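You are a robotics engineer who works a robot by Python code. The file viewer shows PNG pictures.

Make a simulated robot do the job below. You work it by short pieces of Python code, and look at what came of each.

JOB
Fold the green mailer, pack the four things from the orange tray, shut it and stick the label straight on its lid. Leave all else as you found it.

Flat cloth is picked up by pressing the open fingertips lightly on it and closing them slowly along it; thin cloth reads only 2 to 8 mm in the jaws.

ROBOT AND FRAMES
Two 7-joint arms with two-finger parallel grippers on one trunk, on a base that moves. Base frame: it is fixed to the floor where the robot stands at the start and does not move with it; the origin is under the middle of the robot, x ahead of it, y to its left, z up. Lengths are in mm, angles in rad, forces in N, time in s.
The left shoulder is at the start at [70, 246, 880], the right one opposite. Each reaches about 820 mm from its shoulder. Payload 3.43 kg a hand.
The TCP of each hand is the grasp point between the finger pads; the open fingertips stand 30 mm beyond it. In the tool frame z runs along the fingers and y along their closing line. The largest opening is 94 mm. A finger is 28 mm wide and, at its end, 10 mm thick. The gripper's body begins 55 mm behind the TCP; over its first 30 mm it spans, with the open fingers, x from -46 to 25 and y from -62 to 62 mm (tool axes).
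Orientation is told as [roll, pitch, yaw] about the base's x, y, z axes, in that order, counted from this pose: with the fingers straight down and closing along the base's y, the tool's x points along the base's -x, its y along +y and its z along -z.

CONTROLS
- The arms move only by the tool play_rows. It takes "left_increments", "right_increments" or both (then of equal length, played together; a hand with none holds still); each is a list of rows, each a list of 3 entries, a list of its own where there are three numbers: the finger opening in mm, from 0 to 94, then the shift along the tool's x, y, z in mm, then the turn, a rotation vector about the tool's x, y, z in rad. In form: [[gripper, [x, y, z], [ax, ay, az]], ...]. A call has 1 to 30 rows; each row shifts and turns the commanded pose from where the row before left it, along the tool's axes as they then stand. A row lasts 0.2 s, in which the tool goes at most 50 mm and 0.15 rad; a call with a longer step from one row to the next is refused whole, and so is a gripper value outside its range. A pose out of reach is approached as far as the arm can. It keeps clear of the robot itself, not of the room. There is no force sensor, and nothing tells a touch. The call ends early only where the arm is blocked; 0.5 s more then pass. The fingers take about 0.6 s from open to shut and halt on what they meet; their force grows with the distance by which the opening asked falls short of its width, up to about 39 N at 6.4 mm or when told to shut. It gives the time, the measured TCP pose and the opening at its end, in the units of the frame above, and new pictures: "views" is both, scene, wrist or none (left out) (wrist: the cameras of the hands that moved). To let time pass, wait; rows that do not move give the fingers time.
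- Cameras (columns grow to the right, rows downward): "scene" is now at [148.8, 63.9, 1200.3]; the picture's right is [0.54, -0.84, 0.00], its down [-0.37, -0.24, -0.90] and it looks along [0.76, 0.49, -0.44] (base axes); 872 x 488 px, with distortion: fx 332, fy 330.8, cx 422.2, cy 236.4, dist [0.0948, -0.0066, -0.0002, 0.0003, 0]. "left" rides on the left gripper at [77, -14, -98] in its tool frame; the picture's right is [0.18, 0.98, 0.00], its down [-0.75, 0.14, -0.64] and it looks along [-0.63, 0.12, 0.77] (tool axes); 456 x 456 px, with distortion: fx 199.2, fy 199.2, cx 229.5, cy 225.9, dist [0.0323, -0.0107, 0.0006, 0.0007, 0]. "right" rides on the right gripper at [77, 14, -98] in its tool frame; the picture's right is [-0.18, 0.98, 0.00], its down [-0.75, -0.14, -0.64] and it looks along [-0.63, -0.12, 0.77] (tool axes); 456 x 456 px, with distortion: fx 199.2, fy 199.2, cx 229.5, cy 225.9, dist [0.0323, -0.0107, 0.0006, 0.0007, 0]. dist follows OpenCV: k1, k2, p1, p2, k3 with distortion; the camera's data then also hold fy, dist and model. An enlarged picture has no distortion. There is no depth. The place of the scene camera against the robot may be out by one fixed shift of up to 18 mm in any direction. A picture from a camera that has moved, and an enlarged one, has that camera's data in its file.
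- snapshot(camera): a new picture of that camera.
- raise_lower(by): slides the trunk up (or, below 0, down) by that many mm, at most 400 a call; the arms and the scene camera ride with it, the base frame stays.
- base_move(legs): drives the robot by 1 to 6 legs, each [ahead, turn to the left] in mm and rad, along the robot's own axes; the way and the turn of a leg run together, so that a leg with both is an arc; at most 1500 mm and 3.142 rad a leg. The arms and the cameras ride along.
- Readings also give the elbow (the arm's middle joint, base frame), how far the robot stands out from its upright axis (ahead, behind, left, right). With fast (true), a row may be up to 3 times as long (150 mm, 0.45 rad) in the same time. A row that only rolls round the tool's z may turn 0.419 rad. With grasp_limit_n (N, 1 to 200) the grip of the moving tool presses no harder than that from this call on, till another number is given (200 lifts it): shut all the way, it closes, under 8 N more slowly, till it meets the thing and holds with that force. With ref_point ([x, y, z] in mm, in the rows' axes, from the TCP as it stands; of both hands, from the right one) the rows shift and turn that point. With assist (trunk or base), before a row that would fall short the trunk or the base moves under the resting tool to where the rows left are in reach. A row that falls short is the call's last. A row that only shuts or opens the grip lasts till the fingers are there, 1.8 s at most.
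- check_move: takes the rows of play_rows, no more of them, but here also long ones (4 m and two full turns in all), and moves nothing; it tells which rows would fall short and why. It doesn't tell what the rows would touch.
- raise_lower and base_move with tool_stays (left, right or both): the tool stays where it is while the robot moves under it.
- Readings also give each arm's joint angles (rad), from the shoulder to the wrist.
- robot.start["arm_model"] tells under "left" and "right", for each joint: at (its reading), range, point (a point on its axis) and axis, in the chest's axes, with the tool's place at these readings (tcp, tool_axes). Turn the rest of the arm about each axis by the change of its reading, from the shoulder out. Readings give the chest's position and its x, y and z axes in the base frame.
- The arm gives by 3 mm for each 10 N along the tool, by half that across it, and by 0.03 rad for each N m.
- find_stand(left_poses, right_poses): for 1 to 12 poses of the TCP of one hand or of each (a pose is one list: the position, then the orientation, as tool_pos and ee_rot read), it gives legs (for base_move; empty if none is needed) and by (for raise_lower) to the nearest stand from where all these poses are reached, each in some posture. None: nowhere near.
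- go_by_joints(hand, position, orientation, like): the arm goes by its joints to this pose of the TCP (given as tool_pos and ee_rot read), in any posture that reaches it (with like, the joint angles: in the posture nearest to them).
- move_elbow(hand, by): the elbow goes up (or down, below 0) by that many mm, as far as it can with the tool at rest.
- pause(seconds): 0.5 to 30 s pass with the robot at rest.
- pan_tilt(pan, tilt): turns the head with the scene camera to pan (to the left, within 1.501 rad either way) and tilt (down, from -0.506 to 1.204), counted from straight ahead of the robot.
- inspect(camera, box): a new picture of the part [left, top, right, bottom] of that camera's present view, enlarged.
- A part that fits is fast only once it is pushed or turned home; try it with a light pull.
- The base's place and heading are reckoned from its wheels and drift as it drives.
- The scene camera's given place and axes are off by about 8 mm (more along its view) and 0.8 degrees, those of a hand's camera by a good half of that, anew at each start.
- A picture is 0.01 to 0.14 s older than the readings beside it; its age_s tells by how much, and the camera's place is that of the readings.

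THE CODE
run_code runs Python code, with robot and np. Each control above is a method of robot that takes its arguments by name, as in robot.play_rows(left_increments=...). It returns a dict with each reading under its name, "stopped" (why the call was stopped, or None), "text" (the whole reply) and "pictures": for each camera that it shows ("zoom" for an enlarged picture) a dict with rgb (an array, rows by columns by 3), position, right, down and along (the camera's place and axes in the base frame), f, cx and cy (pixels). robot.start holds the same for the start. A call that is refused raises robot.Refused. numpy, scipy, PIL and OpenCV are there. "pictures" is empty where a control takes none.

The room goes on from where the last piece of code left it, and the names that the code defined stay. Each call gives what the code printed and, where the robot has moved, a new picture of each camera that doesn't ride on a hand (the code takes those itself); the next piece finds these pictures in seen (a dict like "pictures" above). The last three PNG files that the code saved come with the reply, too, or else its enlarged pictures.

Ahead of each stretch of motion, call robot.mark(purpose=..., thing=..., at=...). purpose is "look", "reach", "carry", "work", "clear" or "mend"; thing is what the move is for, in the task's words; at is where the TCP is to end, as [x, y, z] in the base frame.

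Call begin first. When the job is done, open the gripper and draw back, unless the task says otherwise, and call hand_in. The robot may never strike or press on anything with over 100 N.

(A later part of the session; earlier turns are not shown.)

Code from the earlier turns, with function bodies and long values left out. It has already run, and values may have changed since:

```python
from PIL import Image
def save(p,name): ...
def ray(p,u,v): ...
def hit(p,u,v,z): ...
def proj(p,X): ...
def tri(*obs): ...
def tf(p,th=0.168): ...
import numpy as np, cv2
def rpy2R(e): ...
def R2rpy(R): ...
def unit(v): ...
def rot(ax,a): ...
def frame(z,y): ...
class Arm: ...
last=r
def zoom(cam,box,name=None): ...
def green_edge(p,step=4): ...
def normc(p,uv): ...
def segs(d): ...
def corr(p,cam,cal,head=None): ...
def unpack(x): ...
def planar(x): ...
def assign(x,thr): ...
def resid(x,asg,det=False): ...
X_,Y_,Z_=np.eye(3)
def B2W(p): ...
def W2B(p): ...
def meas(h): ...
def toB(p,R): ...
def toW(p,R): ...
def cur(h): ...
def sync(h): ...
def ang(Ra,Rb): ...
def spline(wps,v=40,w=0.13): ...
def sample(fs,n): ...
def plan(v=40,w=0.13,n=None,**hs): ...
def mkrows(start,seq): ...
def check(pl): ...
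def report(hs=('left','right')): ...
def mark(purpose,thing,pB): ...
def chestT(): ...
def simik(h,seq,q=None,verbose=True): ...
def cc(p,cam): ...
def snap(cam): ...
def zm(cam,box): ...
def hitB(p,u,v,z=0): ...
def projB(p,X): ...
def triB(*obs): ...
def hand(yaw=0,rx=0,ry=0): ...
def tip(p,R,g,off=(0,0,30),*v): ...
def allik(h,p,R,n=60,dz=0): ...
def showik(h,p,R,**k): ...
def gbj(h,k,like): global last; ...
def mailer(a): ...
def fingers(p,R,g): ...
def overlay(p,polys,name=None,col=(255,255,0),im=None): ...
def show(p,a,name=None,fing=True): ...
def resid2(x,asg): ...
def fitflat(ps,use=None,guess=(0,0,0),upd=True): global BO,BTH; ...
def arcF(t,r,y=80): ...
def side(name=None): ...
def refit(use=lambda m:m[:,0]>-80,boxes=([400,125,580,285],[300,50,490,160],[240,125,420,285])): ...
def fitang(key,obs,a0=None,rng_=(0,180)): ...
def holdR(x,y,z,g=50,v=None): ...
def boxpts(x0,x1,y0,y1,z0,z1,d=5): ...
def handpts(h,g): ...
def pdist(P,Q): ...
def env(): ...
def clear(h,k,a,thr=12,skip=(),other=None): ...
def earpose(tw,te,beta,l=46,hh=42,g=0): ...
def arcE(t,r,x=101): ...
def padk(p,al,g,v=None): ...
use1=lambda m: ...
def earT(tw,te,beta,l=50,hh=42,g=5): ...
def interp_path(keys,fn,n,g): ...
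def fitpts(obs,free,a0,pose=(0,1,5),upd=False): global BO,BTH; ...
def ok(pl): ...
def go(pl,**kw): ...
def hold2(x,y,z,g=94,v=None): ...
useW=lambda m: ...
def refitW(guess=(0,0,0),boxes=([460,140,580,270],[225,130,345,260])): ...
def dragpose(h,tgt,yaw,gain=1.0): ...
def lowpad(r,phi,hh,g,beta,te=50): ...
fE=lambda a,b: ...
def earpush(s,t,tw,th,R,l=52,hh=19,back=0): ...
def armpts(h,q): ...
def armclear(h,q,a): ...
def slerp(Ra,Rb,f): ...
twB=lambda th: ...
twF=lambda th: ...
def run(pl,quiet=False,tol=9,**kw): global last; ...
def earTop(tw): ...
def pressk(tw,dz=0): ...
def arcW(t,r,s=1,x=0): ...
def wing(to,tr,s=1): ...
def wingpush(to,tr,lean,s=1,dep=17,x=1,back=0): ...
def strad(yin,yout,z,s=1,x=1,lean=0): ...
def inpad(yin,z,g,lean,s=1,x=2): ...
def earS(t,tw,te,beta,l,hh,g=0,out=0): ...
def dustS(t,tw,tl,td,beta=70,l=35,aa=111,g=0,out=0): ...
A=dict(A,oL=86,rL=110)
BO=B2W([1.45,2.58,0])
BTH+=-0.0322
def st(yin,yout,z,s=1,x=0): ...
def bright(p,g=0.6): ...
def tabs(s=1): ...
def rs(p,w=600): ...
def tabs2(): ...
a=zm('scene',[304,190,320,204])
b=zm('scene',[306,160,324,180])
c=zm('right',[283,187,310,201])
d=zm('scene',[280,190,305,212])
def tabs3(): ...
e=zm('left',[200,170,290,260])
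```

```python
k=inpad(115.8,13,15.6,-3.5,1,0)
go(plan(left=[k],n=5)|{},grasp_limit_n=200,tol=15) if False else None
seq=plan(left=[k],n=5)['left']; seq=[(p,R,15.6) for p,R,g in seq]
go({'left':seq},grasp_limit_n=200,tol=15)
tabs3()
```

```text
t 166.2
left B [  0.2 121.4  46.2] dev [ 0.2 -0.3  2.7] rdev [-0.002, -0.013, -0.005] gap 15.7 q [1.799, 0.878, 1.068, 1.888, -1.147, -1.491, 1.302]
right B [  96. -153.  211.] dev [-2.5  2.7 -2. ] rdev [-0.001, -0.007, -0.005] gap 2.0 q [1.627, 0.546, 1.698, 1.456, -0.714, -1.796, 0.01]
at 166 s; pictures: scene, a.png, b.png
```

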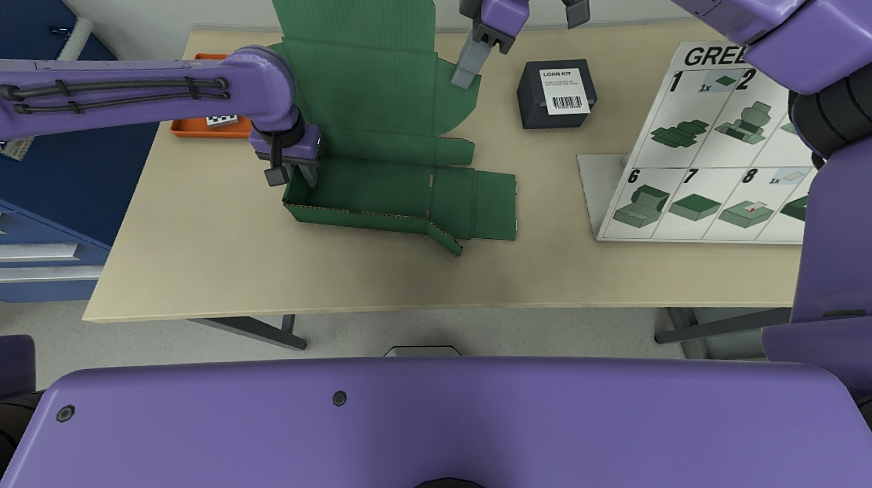

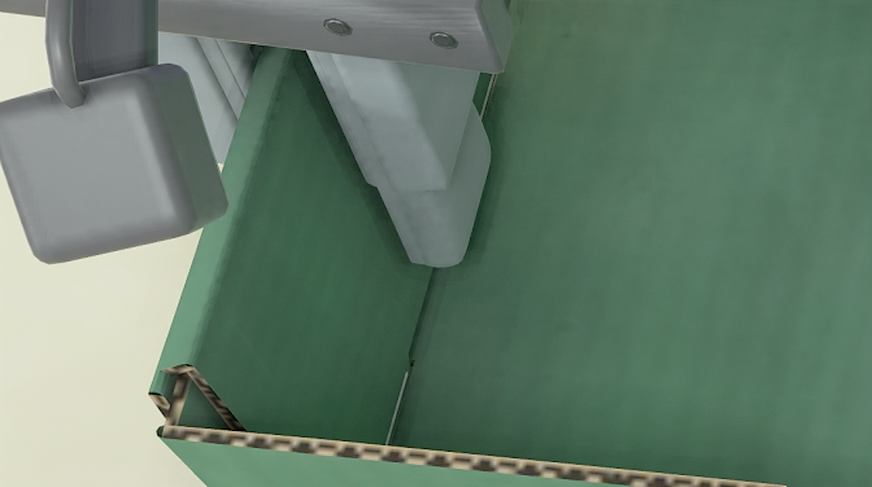

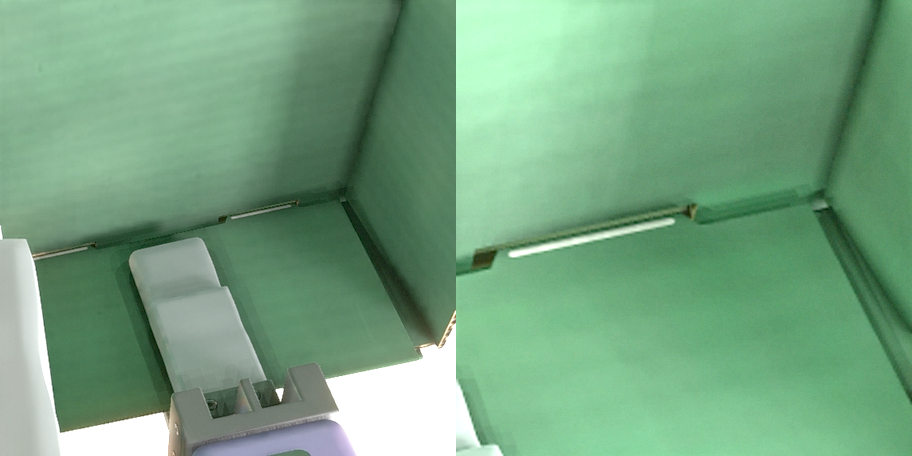

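```python
def palm(yin,z,g,lean,phi,s=1,x=30): return tip([x,s*yin,z],hand(0,rx=-lean*s,ry=-phi),g,(0,-s*g/2,30))
k1=palm(114.8,20,19.5,-3.5,14,1,14); k2=palm(114.8,22,19.5,-3.5,28,1,30); k3=palm(117,22,14.1,-3.5,28,1,30)
print(clear('left',k3,dict(A,oL=90,rL=180),thr=14,other=cur('right')))
seq=plan(left=[k1,k2],v=12,w=0.09)['left']; seq=[(p,R,19.5) for p,R,g in seq]+[k3,k3]
simik('left',seq)
mark('work','green mailer: press left side wall top down',k3[0])
go({'left':seq})
tabs3(); e=zm('left',[120,130,340,350]); Image.fromarray(rs(e,700)).save('c.png')
```

```text
['f+/eFL 11', 'f+/eBL 10', 'f+/oL 8', 'f+/iL 13', 'f-/eFL 7', 'f-/eBL 2', 'f-/oL 2', 'f-/iL 0', 'body/eFL 14', 'body/oL 8', 'body/iL 8', 'cam/F 10', 'cam/eFL 13', 'cam/oL 12']
left maxerr 0.000 maxstep 0.14 q [ 1.76  1.05  1.05  2.15 -1.86 -1.23  1.53] elbowB [-270.  357.  334.]
t 169.3
left B [ 14.  123.7  49.2] dev [-1.9  1.3  0.3] rdev [-0.006, -0.008, -0.005] gap 15.6 q [1.751, 1.072, 1.066, 2.164, -1.868, -1.229, 1.522]
right B [  97.2 -154.9  211.9] dev [-1.3  0.9 -1.1] rdev [-0.0, -0.014, -0.007] gap 2.0 q [1.63, 0.552, 1.702, 1.457, -0.716, -1.796, 0.012]
at 169 s; pictures: scene, a.png, b.png, c.png
```

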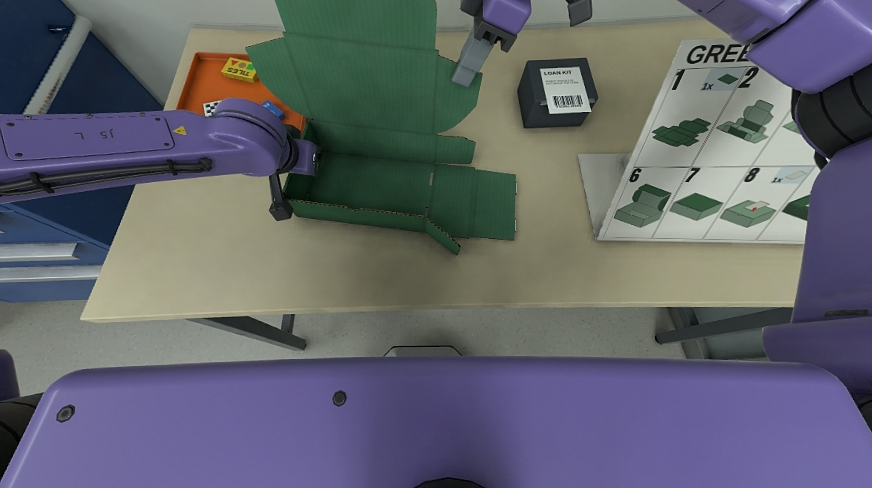

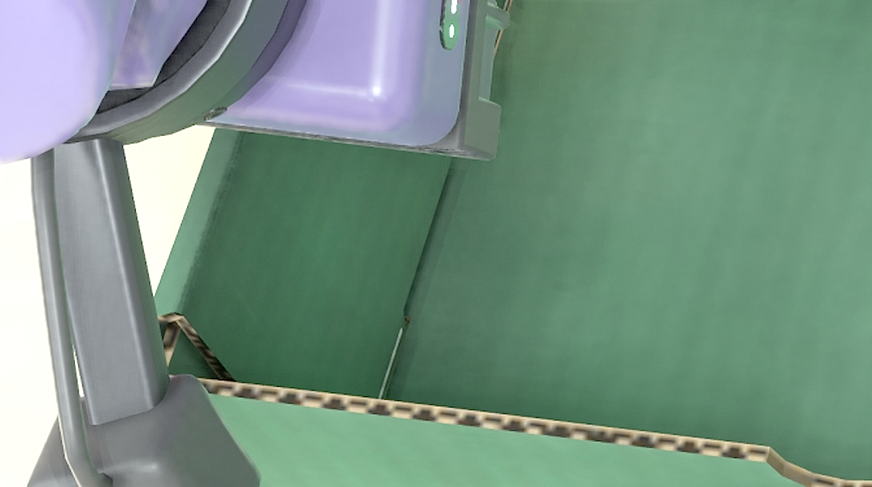

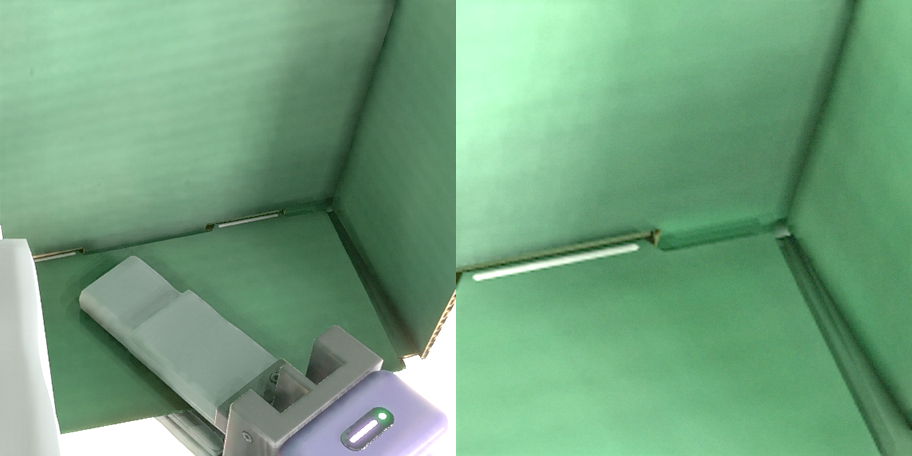

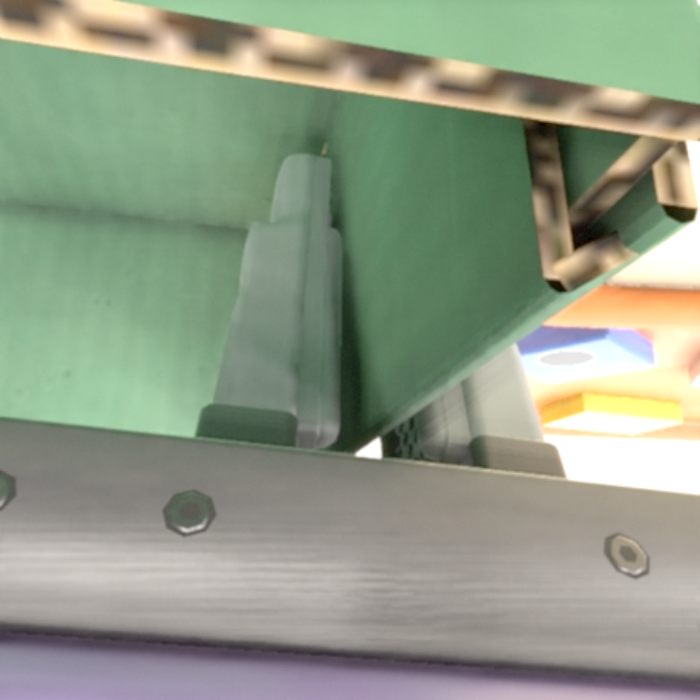

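```python
k=palm(117.6,7,14.1,-4.5,28,1,29)
go(plan(left=[k],n=6),tol=16)
def tabs3():
    a=zm('scene',[292,160,332,210]); c=zm('right',[278,187,308,203]); d=zm('right',[245,180,325,215])
    Image.fromarray(bright(a)['rgb']).save('a.png'); Image.fromarray(np.hstack([bright(d)['rgb'],bright(c)['rgb']])).save('b.png')
tabs3(); e=zm('left',[150,110,370,330]); Image.fromarray(rs(e,700)).save('c.png'); print(last['text'][-300:])
```

```text
t 171.0
left B [ 15.1 122.9  42.1] dev [0.2 0.3 8.1] rdev [-0.009, -0.007, -0.011] gap 15.9 q [1.742, 1.054, 1.054, 2.149, -1.883, -1.222, 1.52]
right B [  96.3 -156.2  211.5] dev [-2.2 -0.5 -1.5] rdev [-0.0, -0.017, -0.008] gap 2.0 q [1.63, 0.552, 1.7, 1.459, -0.721, -1.794, 0.012]
, -1.396]
trunk travel left (down, up): [-759.0, 81.0]
robot x, y, heading: [288.6, 373.9, 0.143]
stands out: [610.0, 272.0, 559.0, 444.0]
chest position: [287.5, 375.7, 1177.3]
chest axes: [[0.9895, 0.1449, 0.0013], [-0.1449, 0.9895, 0.0003], [-0.0012, -0.0005, 1.0]]
head pan, tilt: [-0.002, 1.148]
at 171 s; pictures: scene, a.png, b.png, c.png
```

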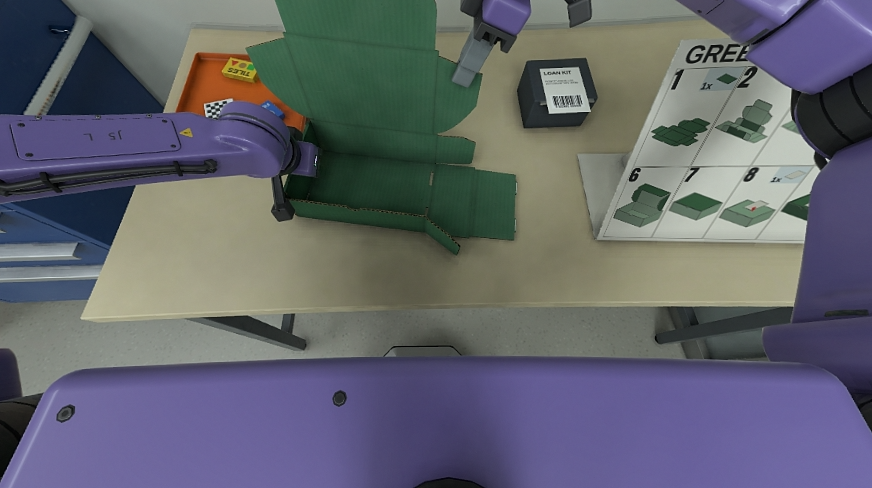

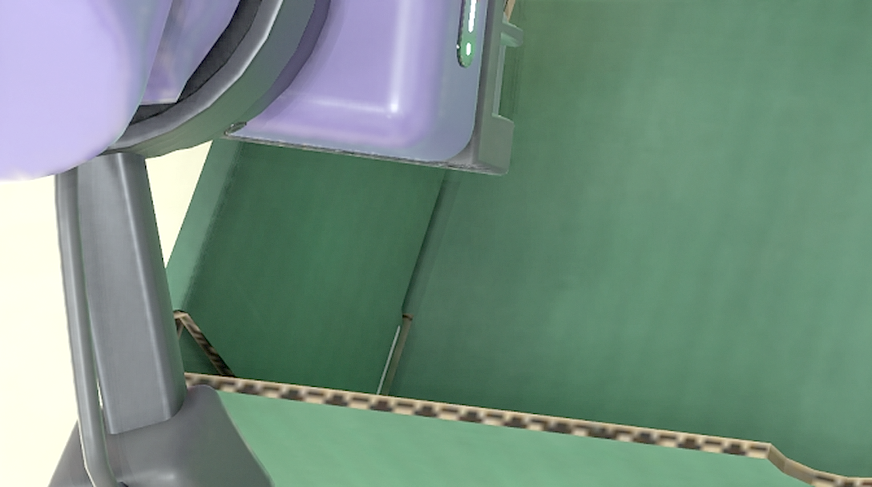

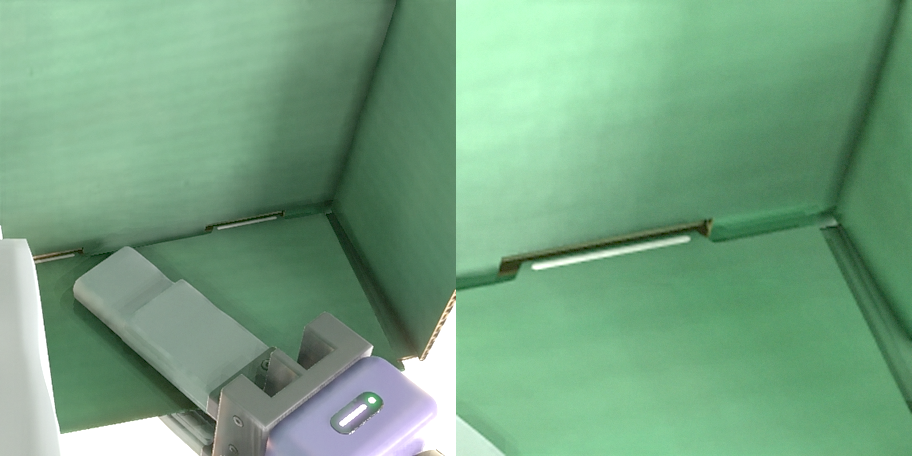

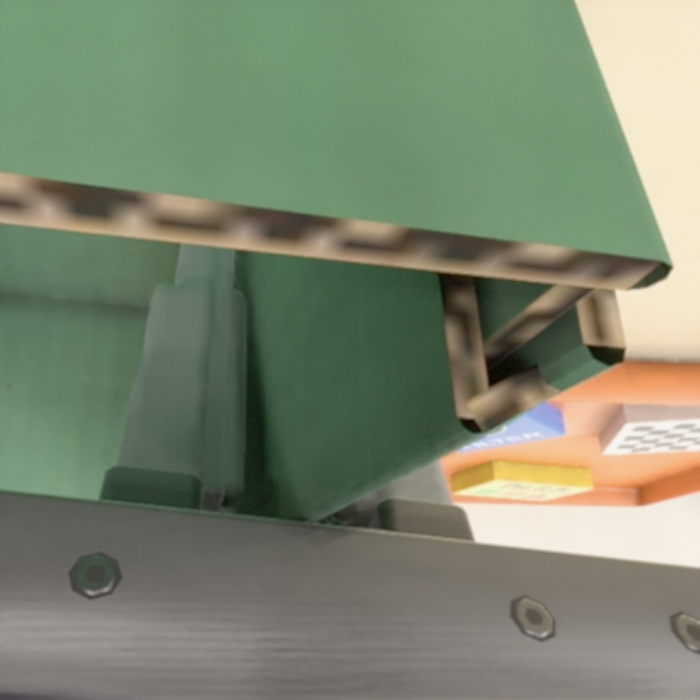

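```python
k=palm(117.8,-1,14.1,-4.5,28,1,29)
go(plan(left=[k],n=4),tol=19)
tabs3(); e=zm('left',[150,110,370,330]); Image.fromarray(rs(e,700)).save('c.png'); print(last['text'][-300:])
```

```text
t 172.2
left B [ 15.6 122.1  39.8] dev [ 0.6 -0.6 13.8] rdev [-0.009, 0.002, -0.006] gap 16.3 q [1.738, 1.045, 1.051, 2.136, -1.876, -1.222, 1.522]
right B [  96.3 -156.1  213.5] dev [-2.2 -0.4  0.5] rdev [-0.0, -0.019, -0.007] gap 2.0 q [1.628, 0.552, 1.7, 1.461, -0.723, -1.792, 0.012]
4, -1.396]
trunk travel left (down, up): [-759.0, 81.0]
robot x, y, heading: [288.6, 373.8, 0.143]
stands out: [609.0, 272.0, 557.0, 445.0]
chest position: [287.5, 374.5, 1177.8]
chest axes: [[0.9894, 0.1449, 0.0023], [-0.1449, 0.9894, 0.0006], [-0.0022, -0.001, 1.0]]
head pan, tilt: [-0.002, 1.148]
at 172 s; pictures: scene, a.png, b.png, c.png
```

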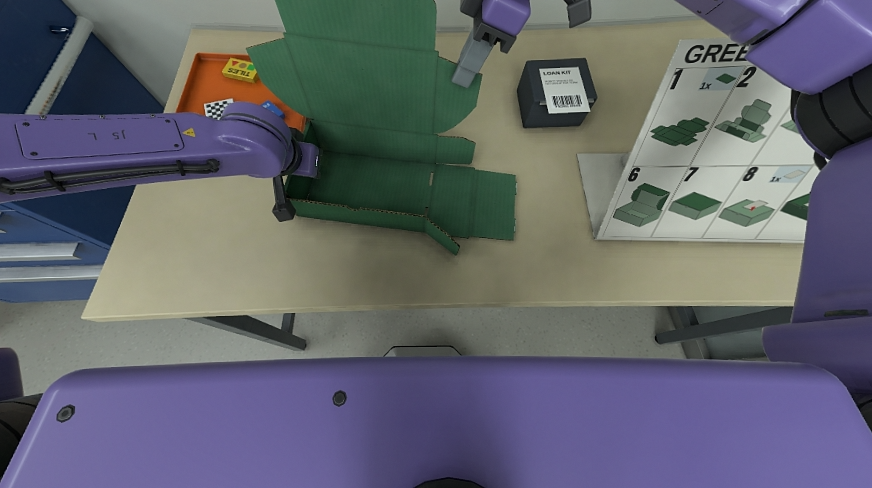

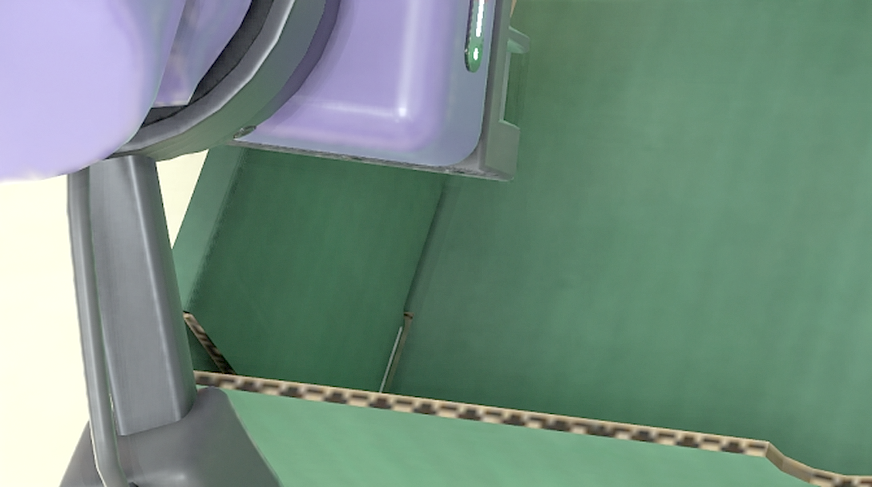

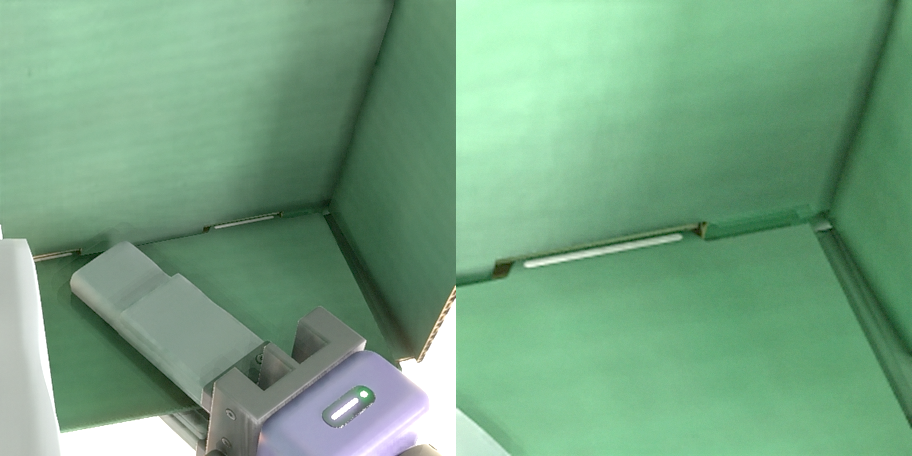

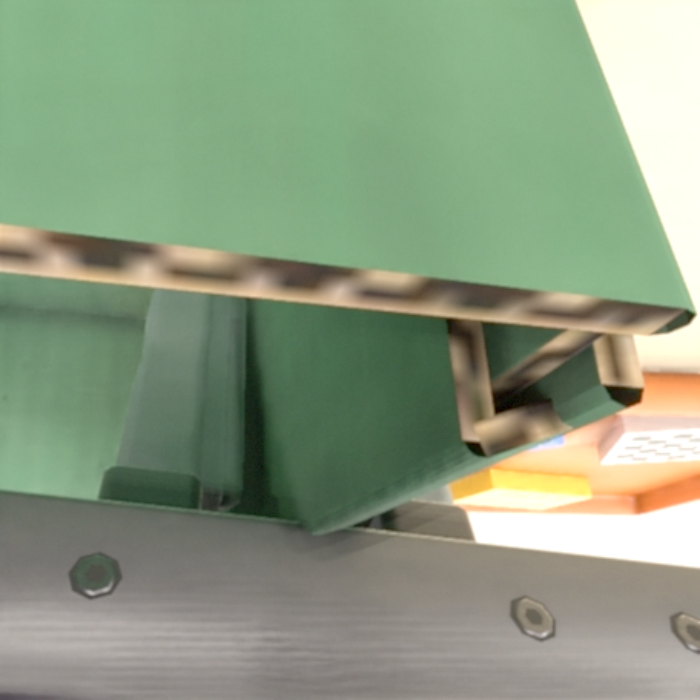

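```python
a=zm('scene',[304,186,320,200]); c=zm('right',[278,187,308,203]); e=zm('left',[275,195,365,275])
Image.fromarray(bright(a)['rgb']).save('a.png'); Image.fromarray(rs(c,912)).save('b.png'); Image.fromarray(rs(e,912)).save('c.png')
print(W2B(e['position']),e['f'],c['f'],a['f'])
```

```text
[-99.01 102.05  89.61] 1028.3 3054.3 5356.8
at 172 s; pictures: a.png, b.png, c.png
```

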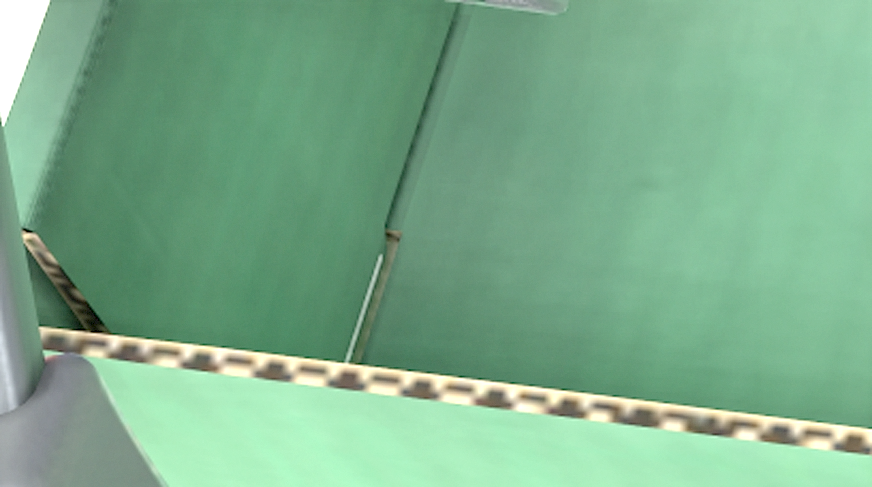

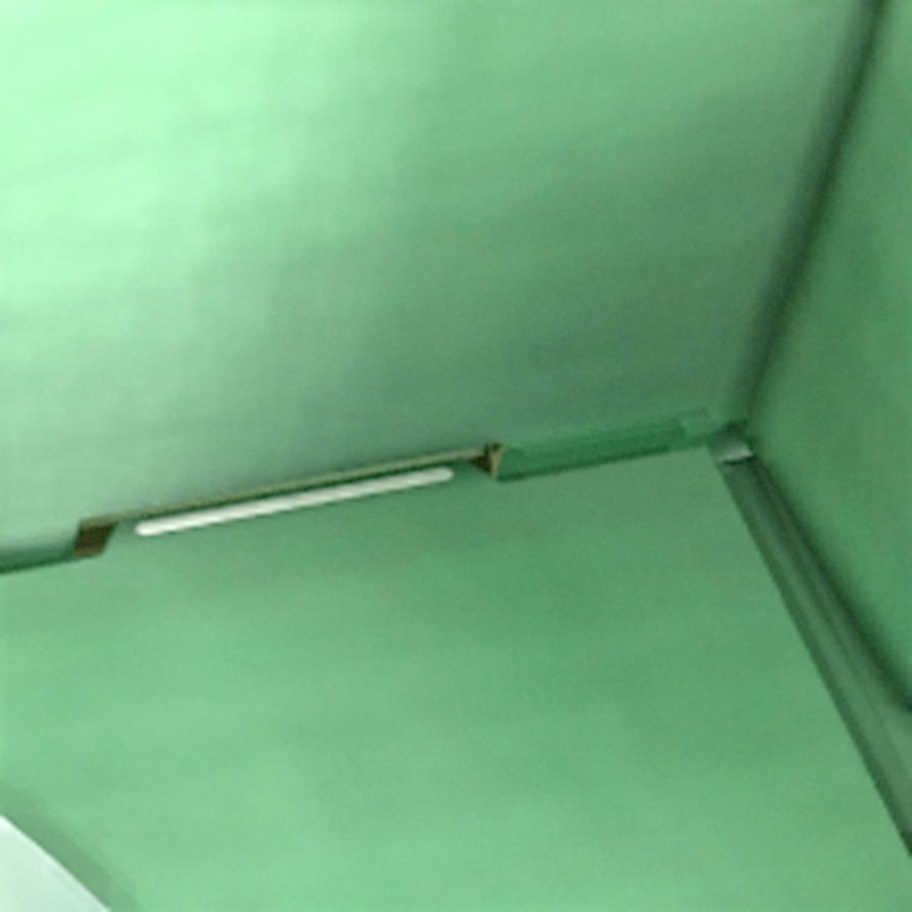

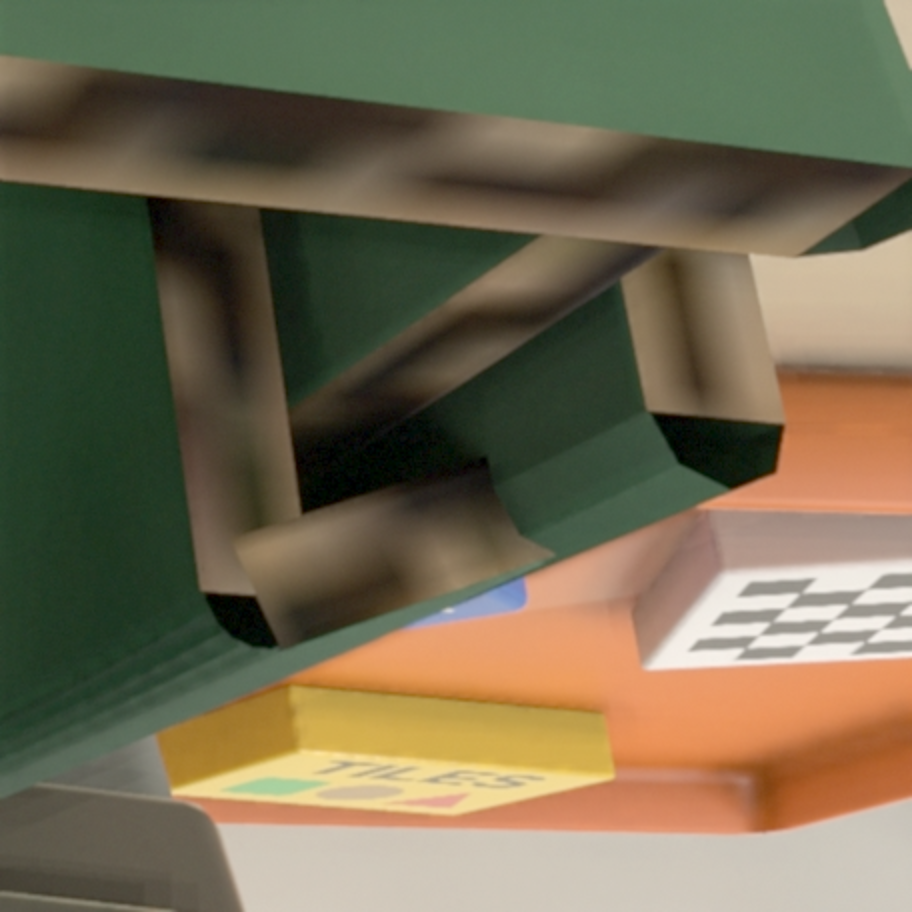

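```python
def rayB(p,u,v):
    d=p['along']+p['right']*(u-p['cx'])/p['f']+p['down']*(v-p['cy'])/p['f']
    return W2B(p['position']),rot(Z_,-BTH)@unit(d)
def hitP(p,u,v,ax,c):
    o,d=rayB(p,u,v); return o+d*(c-o[ax])/d[ax]
for dx in (7,9):
  print('dx',dx)
  for n,(u,v),x in (('in top in',(205,592),-74),('in top out',(305,590),-74),('in low',(150,200),-74),('strip a',(240,540),-74),('strip a2',(280,645),-74),('strip b',(487,460),-74),('out top in',(650,412),-79.5),('out top out',(783,422),-79.5),('out low',(750,255),-79.5),('F top in',(400,215),-86),('F top out',(400,105),-88.4)):
    print(n,hitP(e,u/2,v/2,0,x+dx).round(1))
for y in (119,120,121,122): print(y,[hitP(e,u/2,v/2,1,y).round(1) for u,v in ((650,250),(370,440))])
```

```text
dx 7
in top in [-67.  118.6  79.9]
in top out [-67.  120.4  79.7]
in low [-67.  118.3  72.4]
strip a [-67.  119.3  78.9]
strip a2 [-67.  119.8  80.7]
strip b [-67.  124.3  77.1]
out top in [-72.5 123.3  78.3]
out top out [-72.5 125.6  78.3]
out low [-72.5 125.7  75.4]
F top in [-79.  115.4  78.8]
F top out [-81.4 114.   78.7]
dx 9
in top in [-65.  119.6  79.3]
in top out [-65.  121.6  79.1]
in low [-65.  119.4  71.3]
strip a [-65.  120.4  78.2]
strip a2 [-65.  120.9  80.2]
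strip b [-65.  125.7  76.3]
out top in [-70.5 124.9  77.4]
out top out [-70.5 127.3  77.4]
out low [-70.5 127.4  74.3]
F top in [-77.  116.7  77.7]
F top out [-79.4 115.3  77.5]
119 [array([-78.4, 119. ,  78.6]), array([-71.9, 119. ,  78.8])]
120 [array([-77.2, 120. ,  78. ]), array([-70.3, 120. ,  78.2])]
121 [array([-76. , 121. ,  77.3]), array([-68.7, 121. ,  77.5])]
122 [array([-74.8, 122. ,  76.7]), array([-67.1, 122. ,  76.9])]
at 172 s; pictures: none, as the robot has not moved
```

```python
p,R,g=cur('left'); k=(p+[0,0.5,-1.5],R,17.6)
go({'left':[(p,R,17.6),(p+[0,.3,-.7],R,17.6),k]},tol=19)
def tabs4():
    a=zm('scene',[304,186,320,200]); c=zm('right',[278,187,308,203]); e=zm('left',[150,110,370,330])
    Image.fromarray(bright(a)['rgb']).save('a.png'); Image.fromarray(rs(c,912)).save('b.png'); Image.fromarray(rs(e,700)).save('c.png')
tabs4()
```

```text
t 173.1
left B [ 14.2 121.6  38.3] dev [-0.7 -1.7 13.8] rdev [-0.009, 0.012, -0.008] gap 17.6 q [1.738, 1.042, 1.047, 2.131, -1.866, -1.218, 1.511]
right B [  96.2 -156.2  213.5] dev [-2.3 -0.5  0.5] rdev [-0.0, -0.017, -0.006] gap 2.0 q [1.63, 0.55, 1.7, 1.459, -0.721, -1.794, 0.014]
at 173 s; pictures: scene, a.png, b.png, c.png
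```

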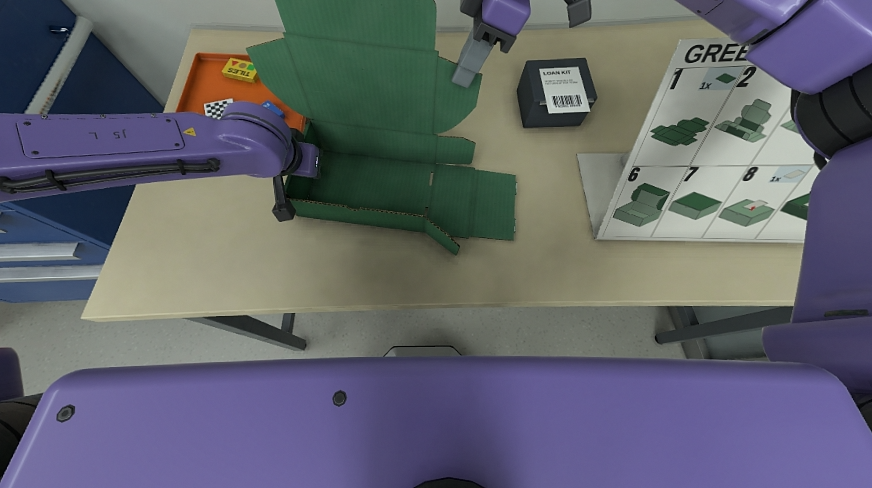

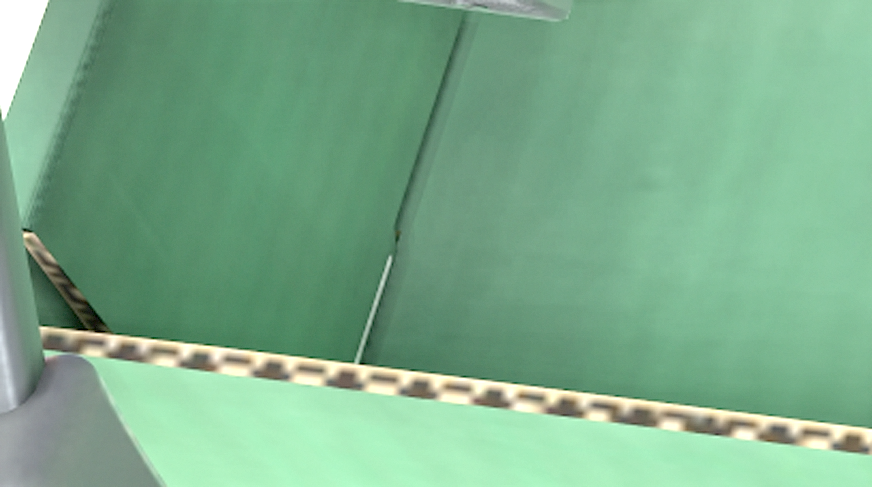

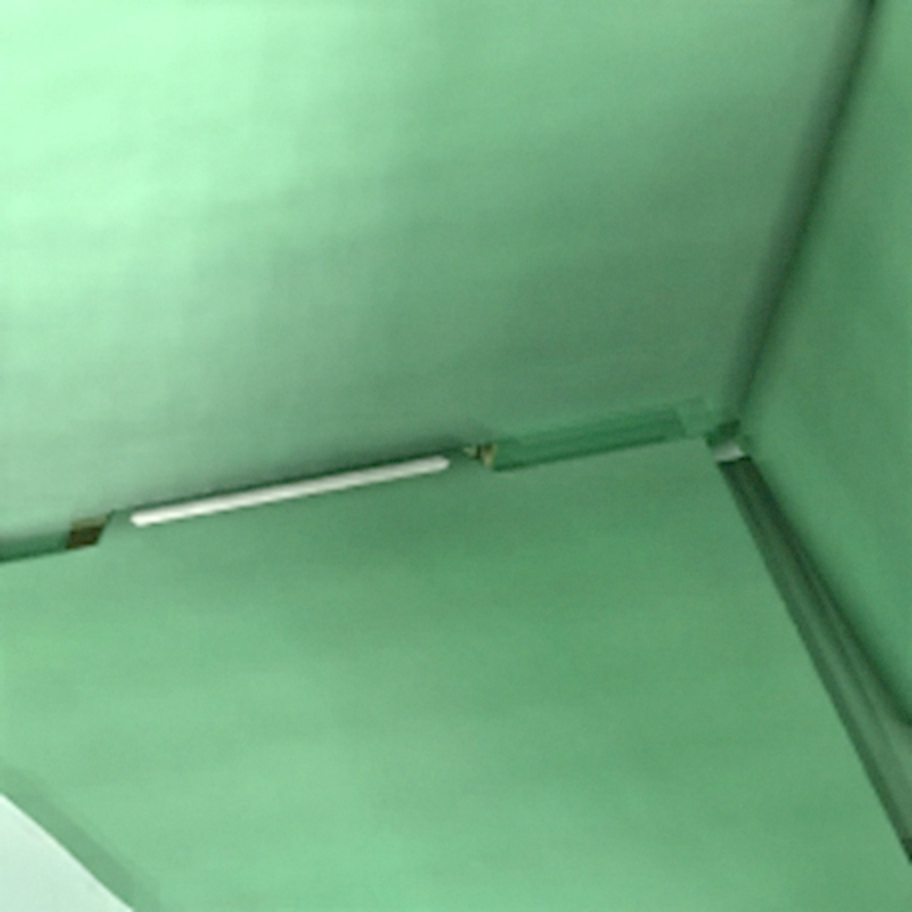

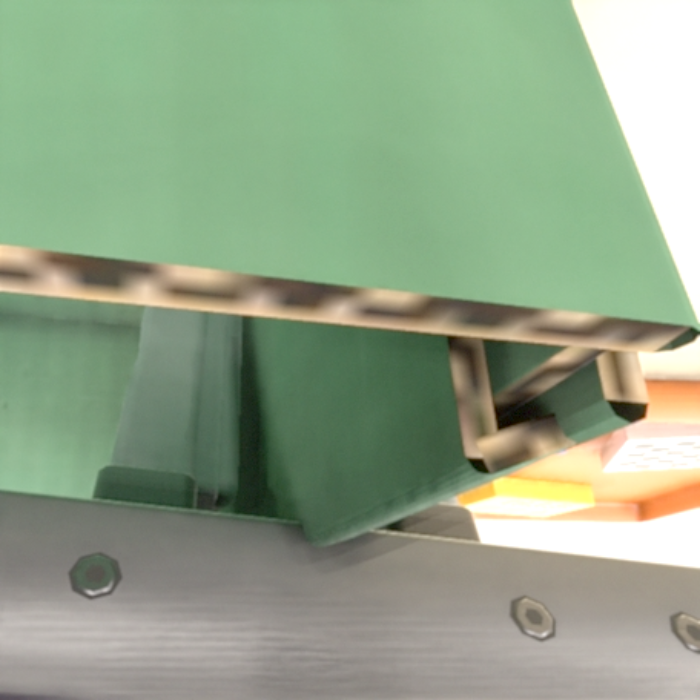

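```python
a=zm('scene',[500,172,530,212]); b=zm('right',[235,85,285,110]); c=zm('scene',[420,165,530,245])
Image.fromarray(bright(a)['rgb']).save('a.png'); Image.fromarray(rs(b,912)).save('b.png'); Image.fromarray(bright(c)['rgb']).save('c.png'); print(a['f'],b['f'],c['f'])
```

```text
4063.0 1837.6 2021.4
at 173 s; pictures: a.png, b.png, c.png
```

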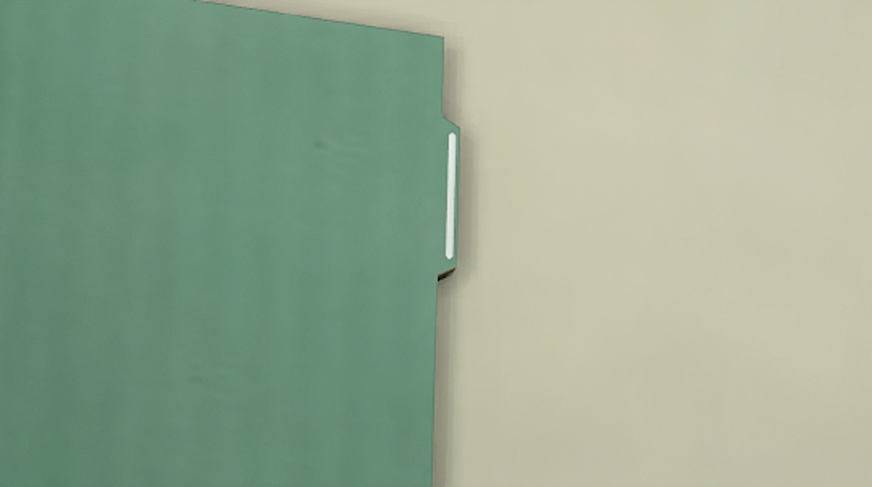

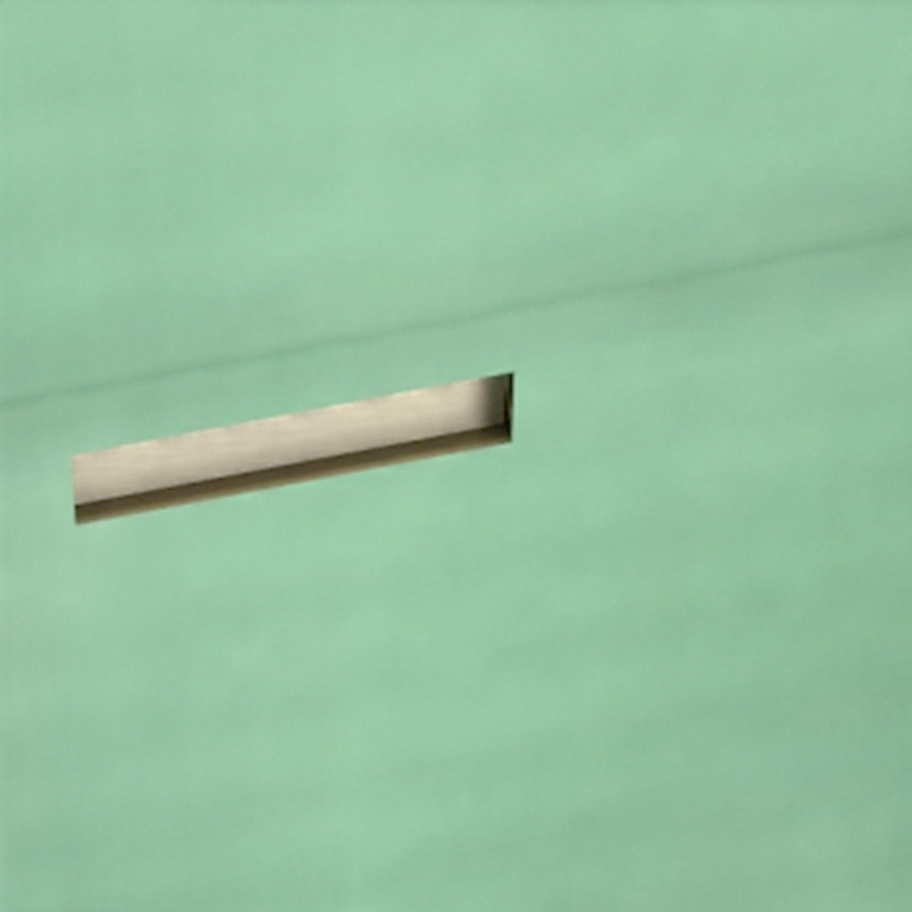

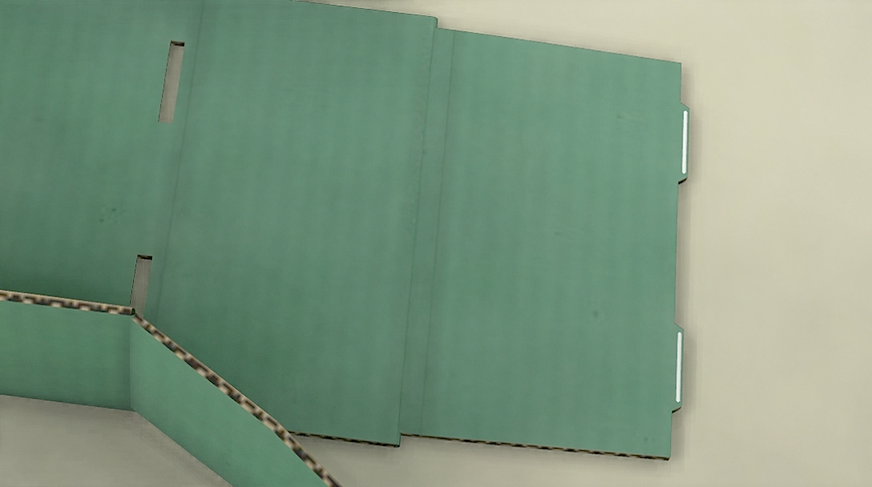

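```python
big=zm('scene',[426,185,526,225]); im=bright(big)['rgb']
# rectified top view
def rect(p,x0,x1,y0,y1,z=0,s=6,im=None):
    xs=np.arange(x1,x0,-1/s); ys=np.arange(y1,y0,-1/s); Xg,Yg=np.meshgrid(xs,ys,indexing='ij')
    P=np.stack([Xg,Yg,np.full_like(Xg,z)],-1).reshape(-1,3); Wp=BO+P@rot(Z_,BTH).T
    uv=proj(p,Wp).reshape(*Xg.shape,2).astype(np.float32)
    return cv2.remap(p['rgb'] if im is None else im,uv[...,0],uv[...,1],cv2.INTER_CUBIC)
c=zm('scene',[420,165,530,245])
r=rect(c,-85,85,-295,-100,0,4,bright(c)['rgb']); Image.fromarray(r).save('a.png')
g=r.astype(float).mean(2)
for row in (140,220,300,380,460):
    pr_=g[row-6:row+6].mean(0); d=pr_-cv2.GaussianBlur(pr_[None],(0,0),5)[0]
    from scipy.signal import find_peaks
    pk=find_peaks(-d,height=1.5)[0]; gr=np.gradient(pr_); pe=find_peaks(np.abs(gr),height=4)[0]
    print('x',85-row/4,'dark',(-100-pk/4).round(1),'edges',(-100-pe/4).round(1))
```

```text
x 50.0 dark [-112.2 -113.2 -117.2 -121.  -198.  -205.  -279.2 -280.  -281.8] edges [-111.8 -112.5 -113.8 -116.8 -204.8 -280.2]
x 30.0 dark [-111.2 -112.2 -116.2 -117.8 -120.2 -197.  -204.2 -228.5 -267.  -280.  -282.  -283.2] edges [-111.  -111.5 -116.  -204.  -279.8 -280.5 -281.8 -282.5]
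x 10.0 dark [-119.2 -184.8 -196.5 -203.5 -277.5 -278.2 -280.8 -282.5] edges [-278.8 -282.8]
x -10.0 dark [-102.2 -118.5 -195.8 -202.5 -211.2 -273.8 -277.5 -280. ] edges [-277.8 -282. ]
x -30.0 dark [-108.8 -113.2 -117.5 -194.8 -201.5 -204.5 -276.8 -278.2 -279.5] edges [-108.5 -109.  -277.  -279.8]
at 173 s; pictures: a.png
```

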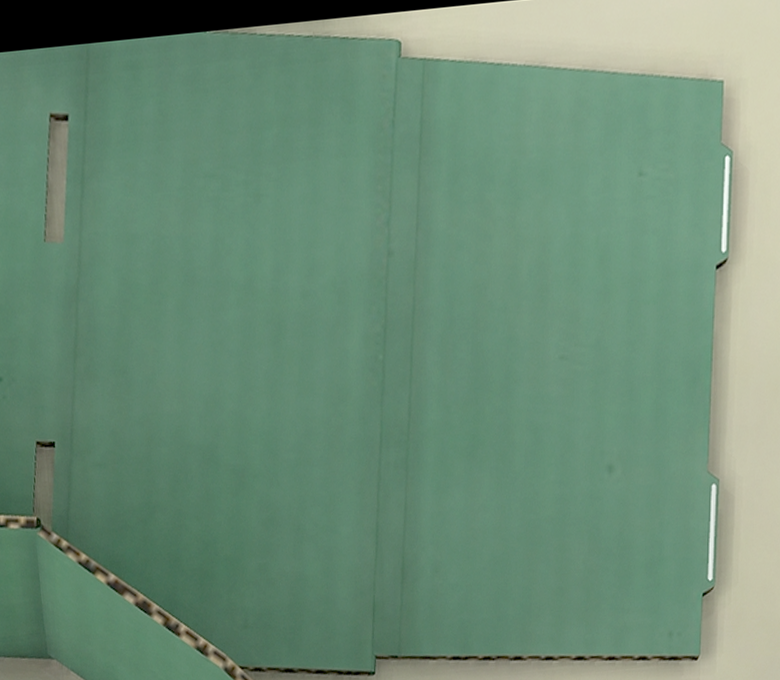

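```python
p,R,g=cur('left'); k=(p+[0,-0.3,0],R,13.5)
go({'left':[k,k,k]},tol=19)
tabs4()
```

```text
t 174.1
left B [ 14.1 121.9  38.3] dev [-0.8 -1.1 13.8] rdev [-0.013, 0.016, -0.009] gap 16.0 q [1.74, 1.042, 1.047, 2.131, -1.862, -1.216, 1.511]
right B [  96.2 -156.2  213.7] dev [-2.3 -0.5  0.7] rdev [-0.002, -0.016, -0.004] gap 2.0 q [1.63, 0.55, 1.7, 1.459, -0.717, -1.796, 0.014]
at 174 s; pictures: scene, a.png, b.png, c.png
```

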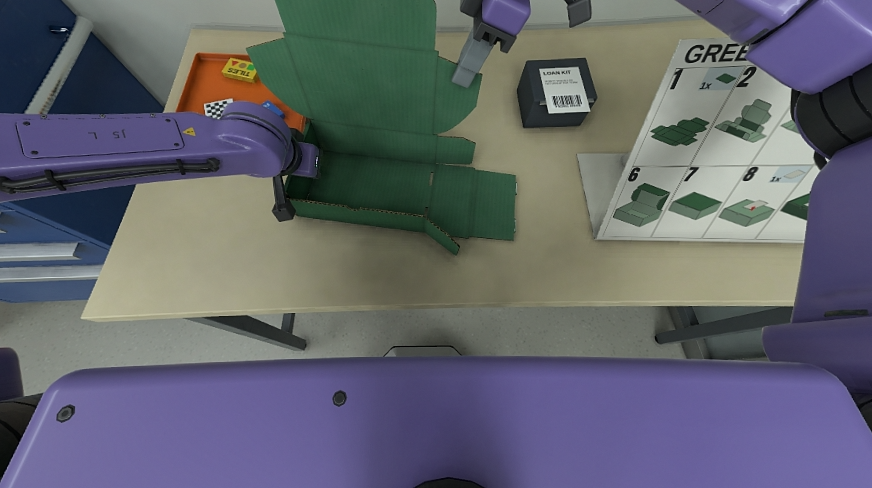

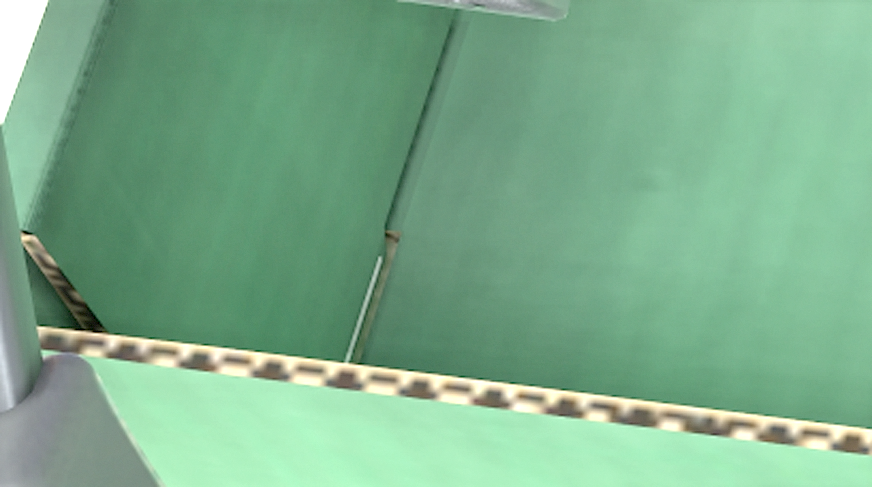

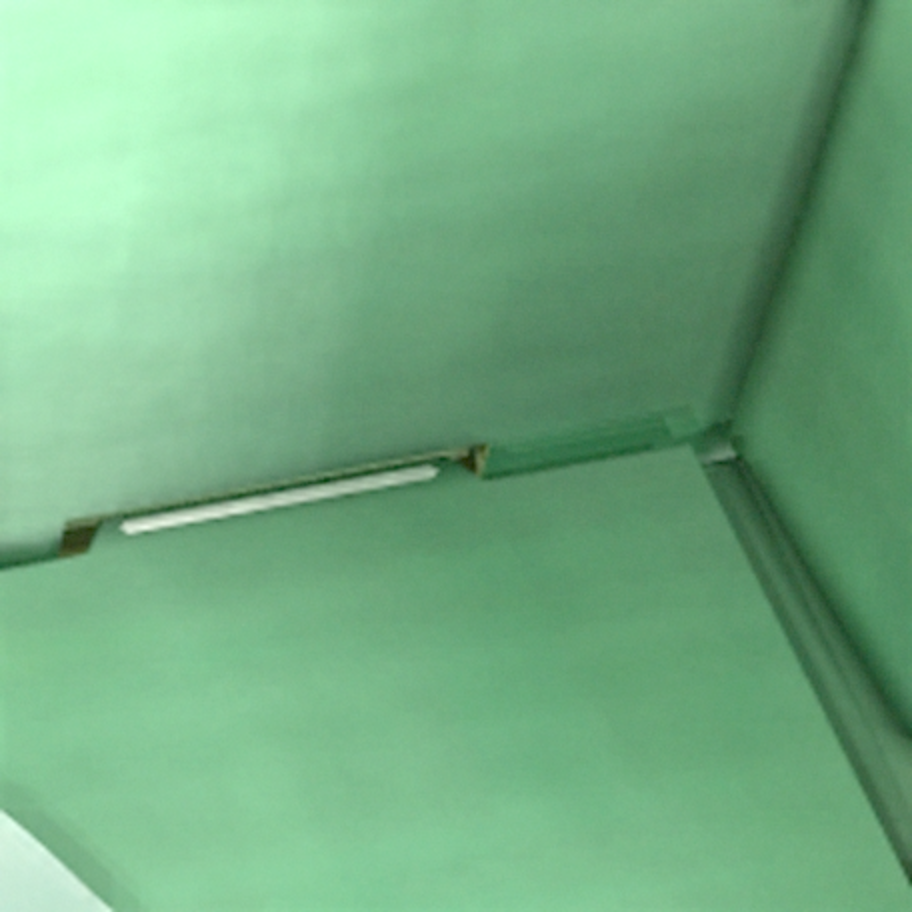

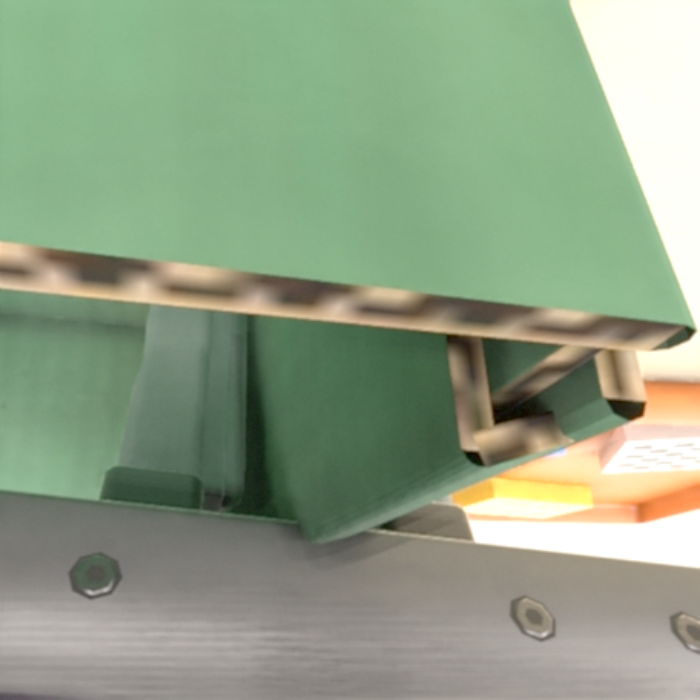

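```python
a=zm('right',[250,195,310,245]); b=zm('left',[215,225,295,295]); c=zm('scene',[255,130,345,230])
Image.fromarray(rs(a,912)).save('a.png'); Image.fromarray(rs(b,912)).save('b.png'); Image.fromarray(bright(c)['rgb']).save('c.png')
```

```text
at 174 s; pictures: a.png, b.png, c.png
```

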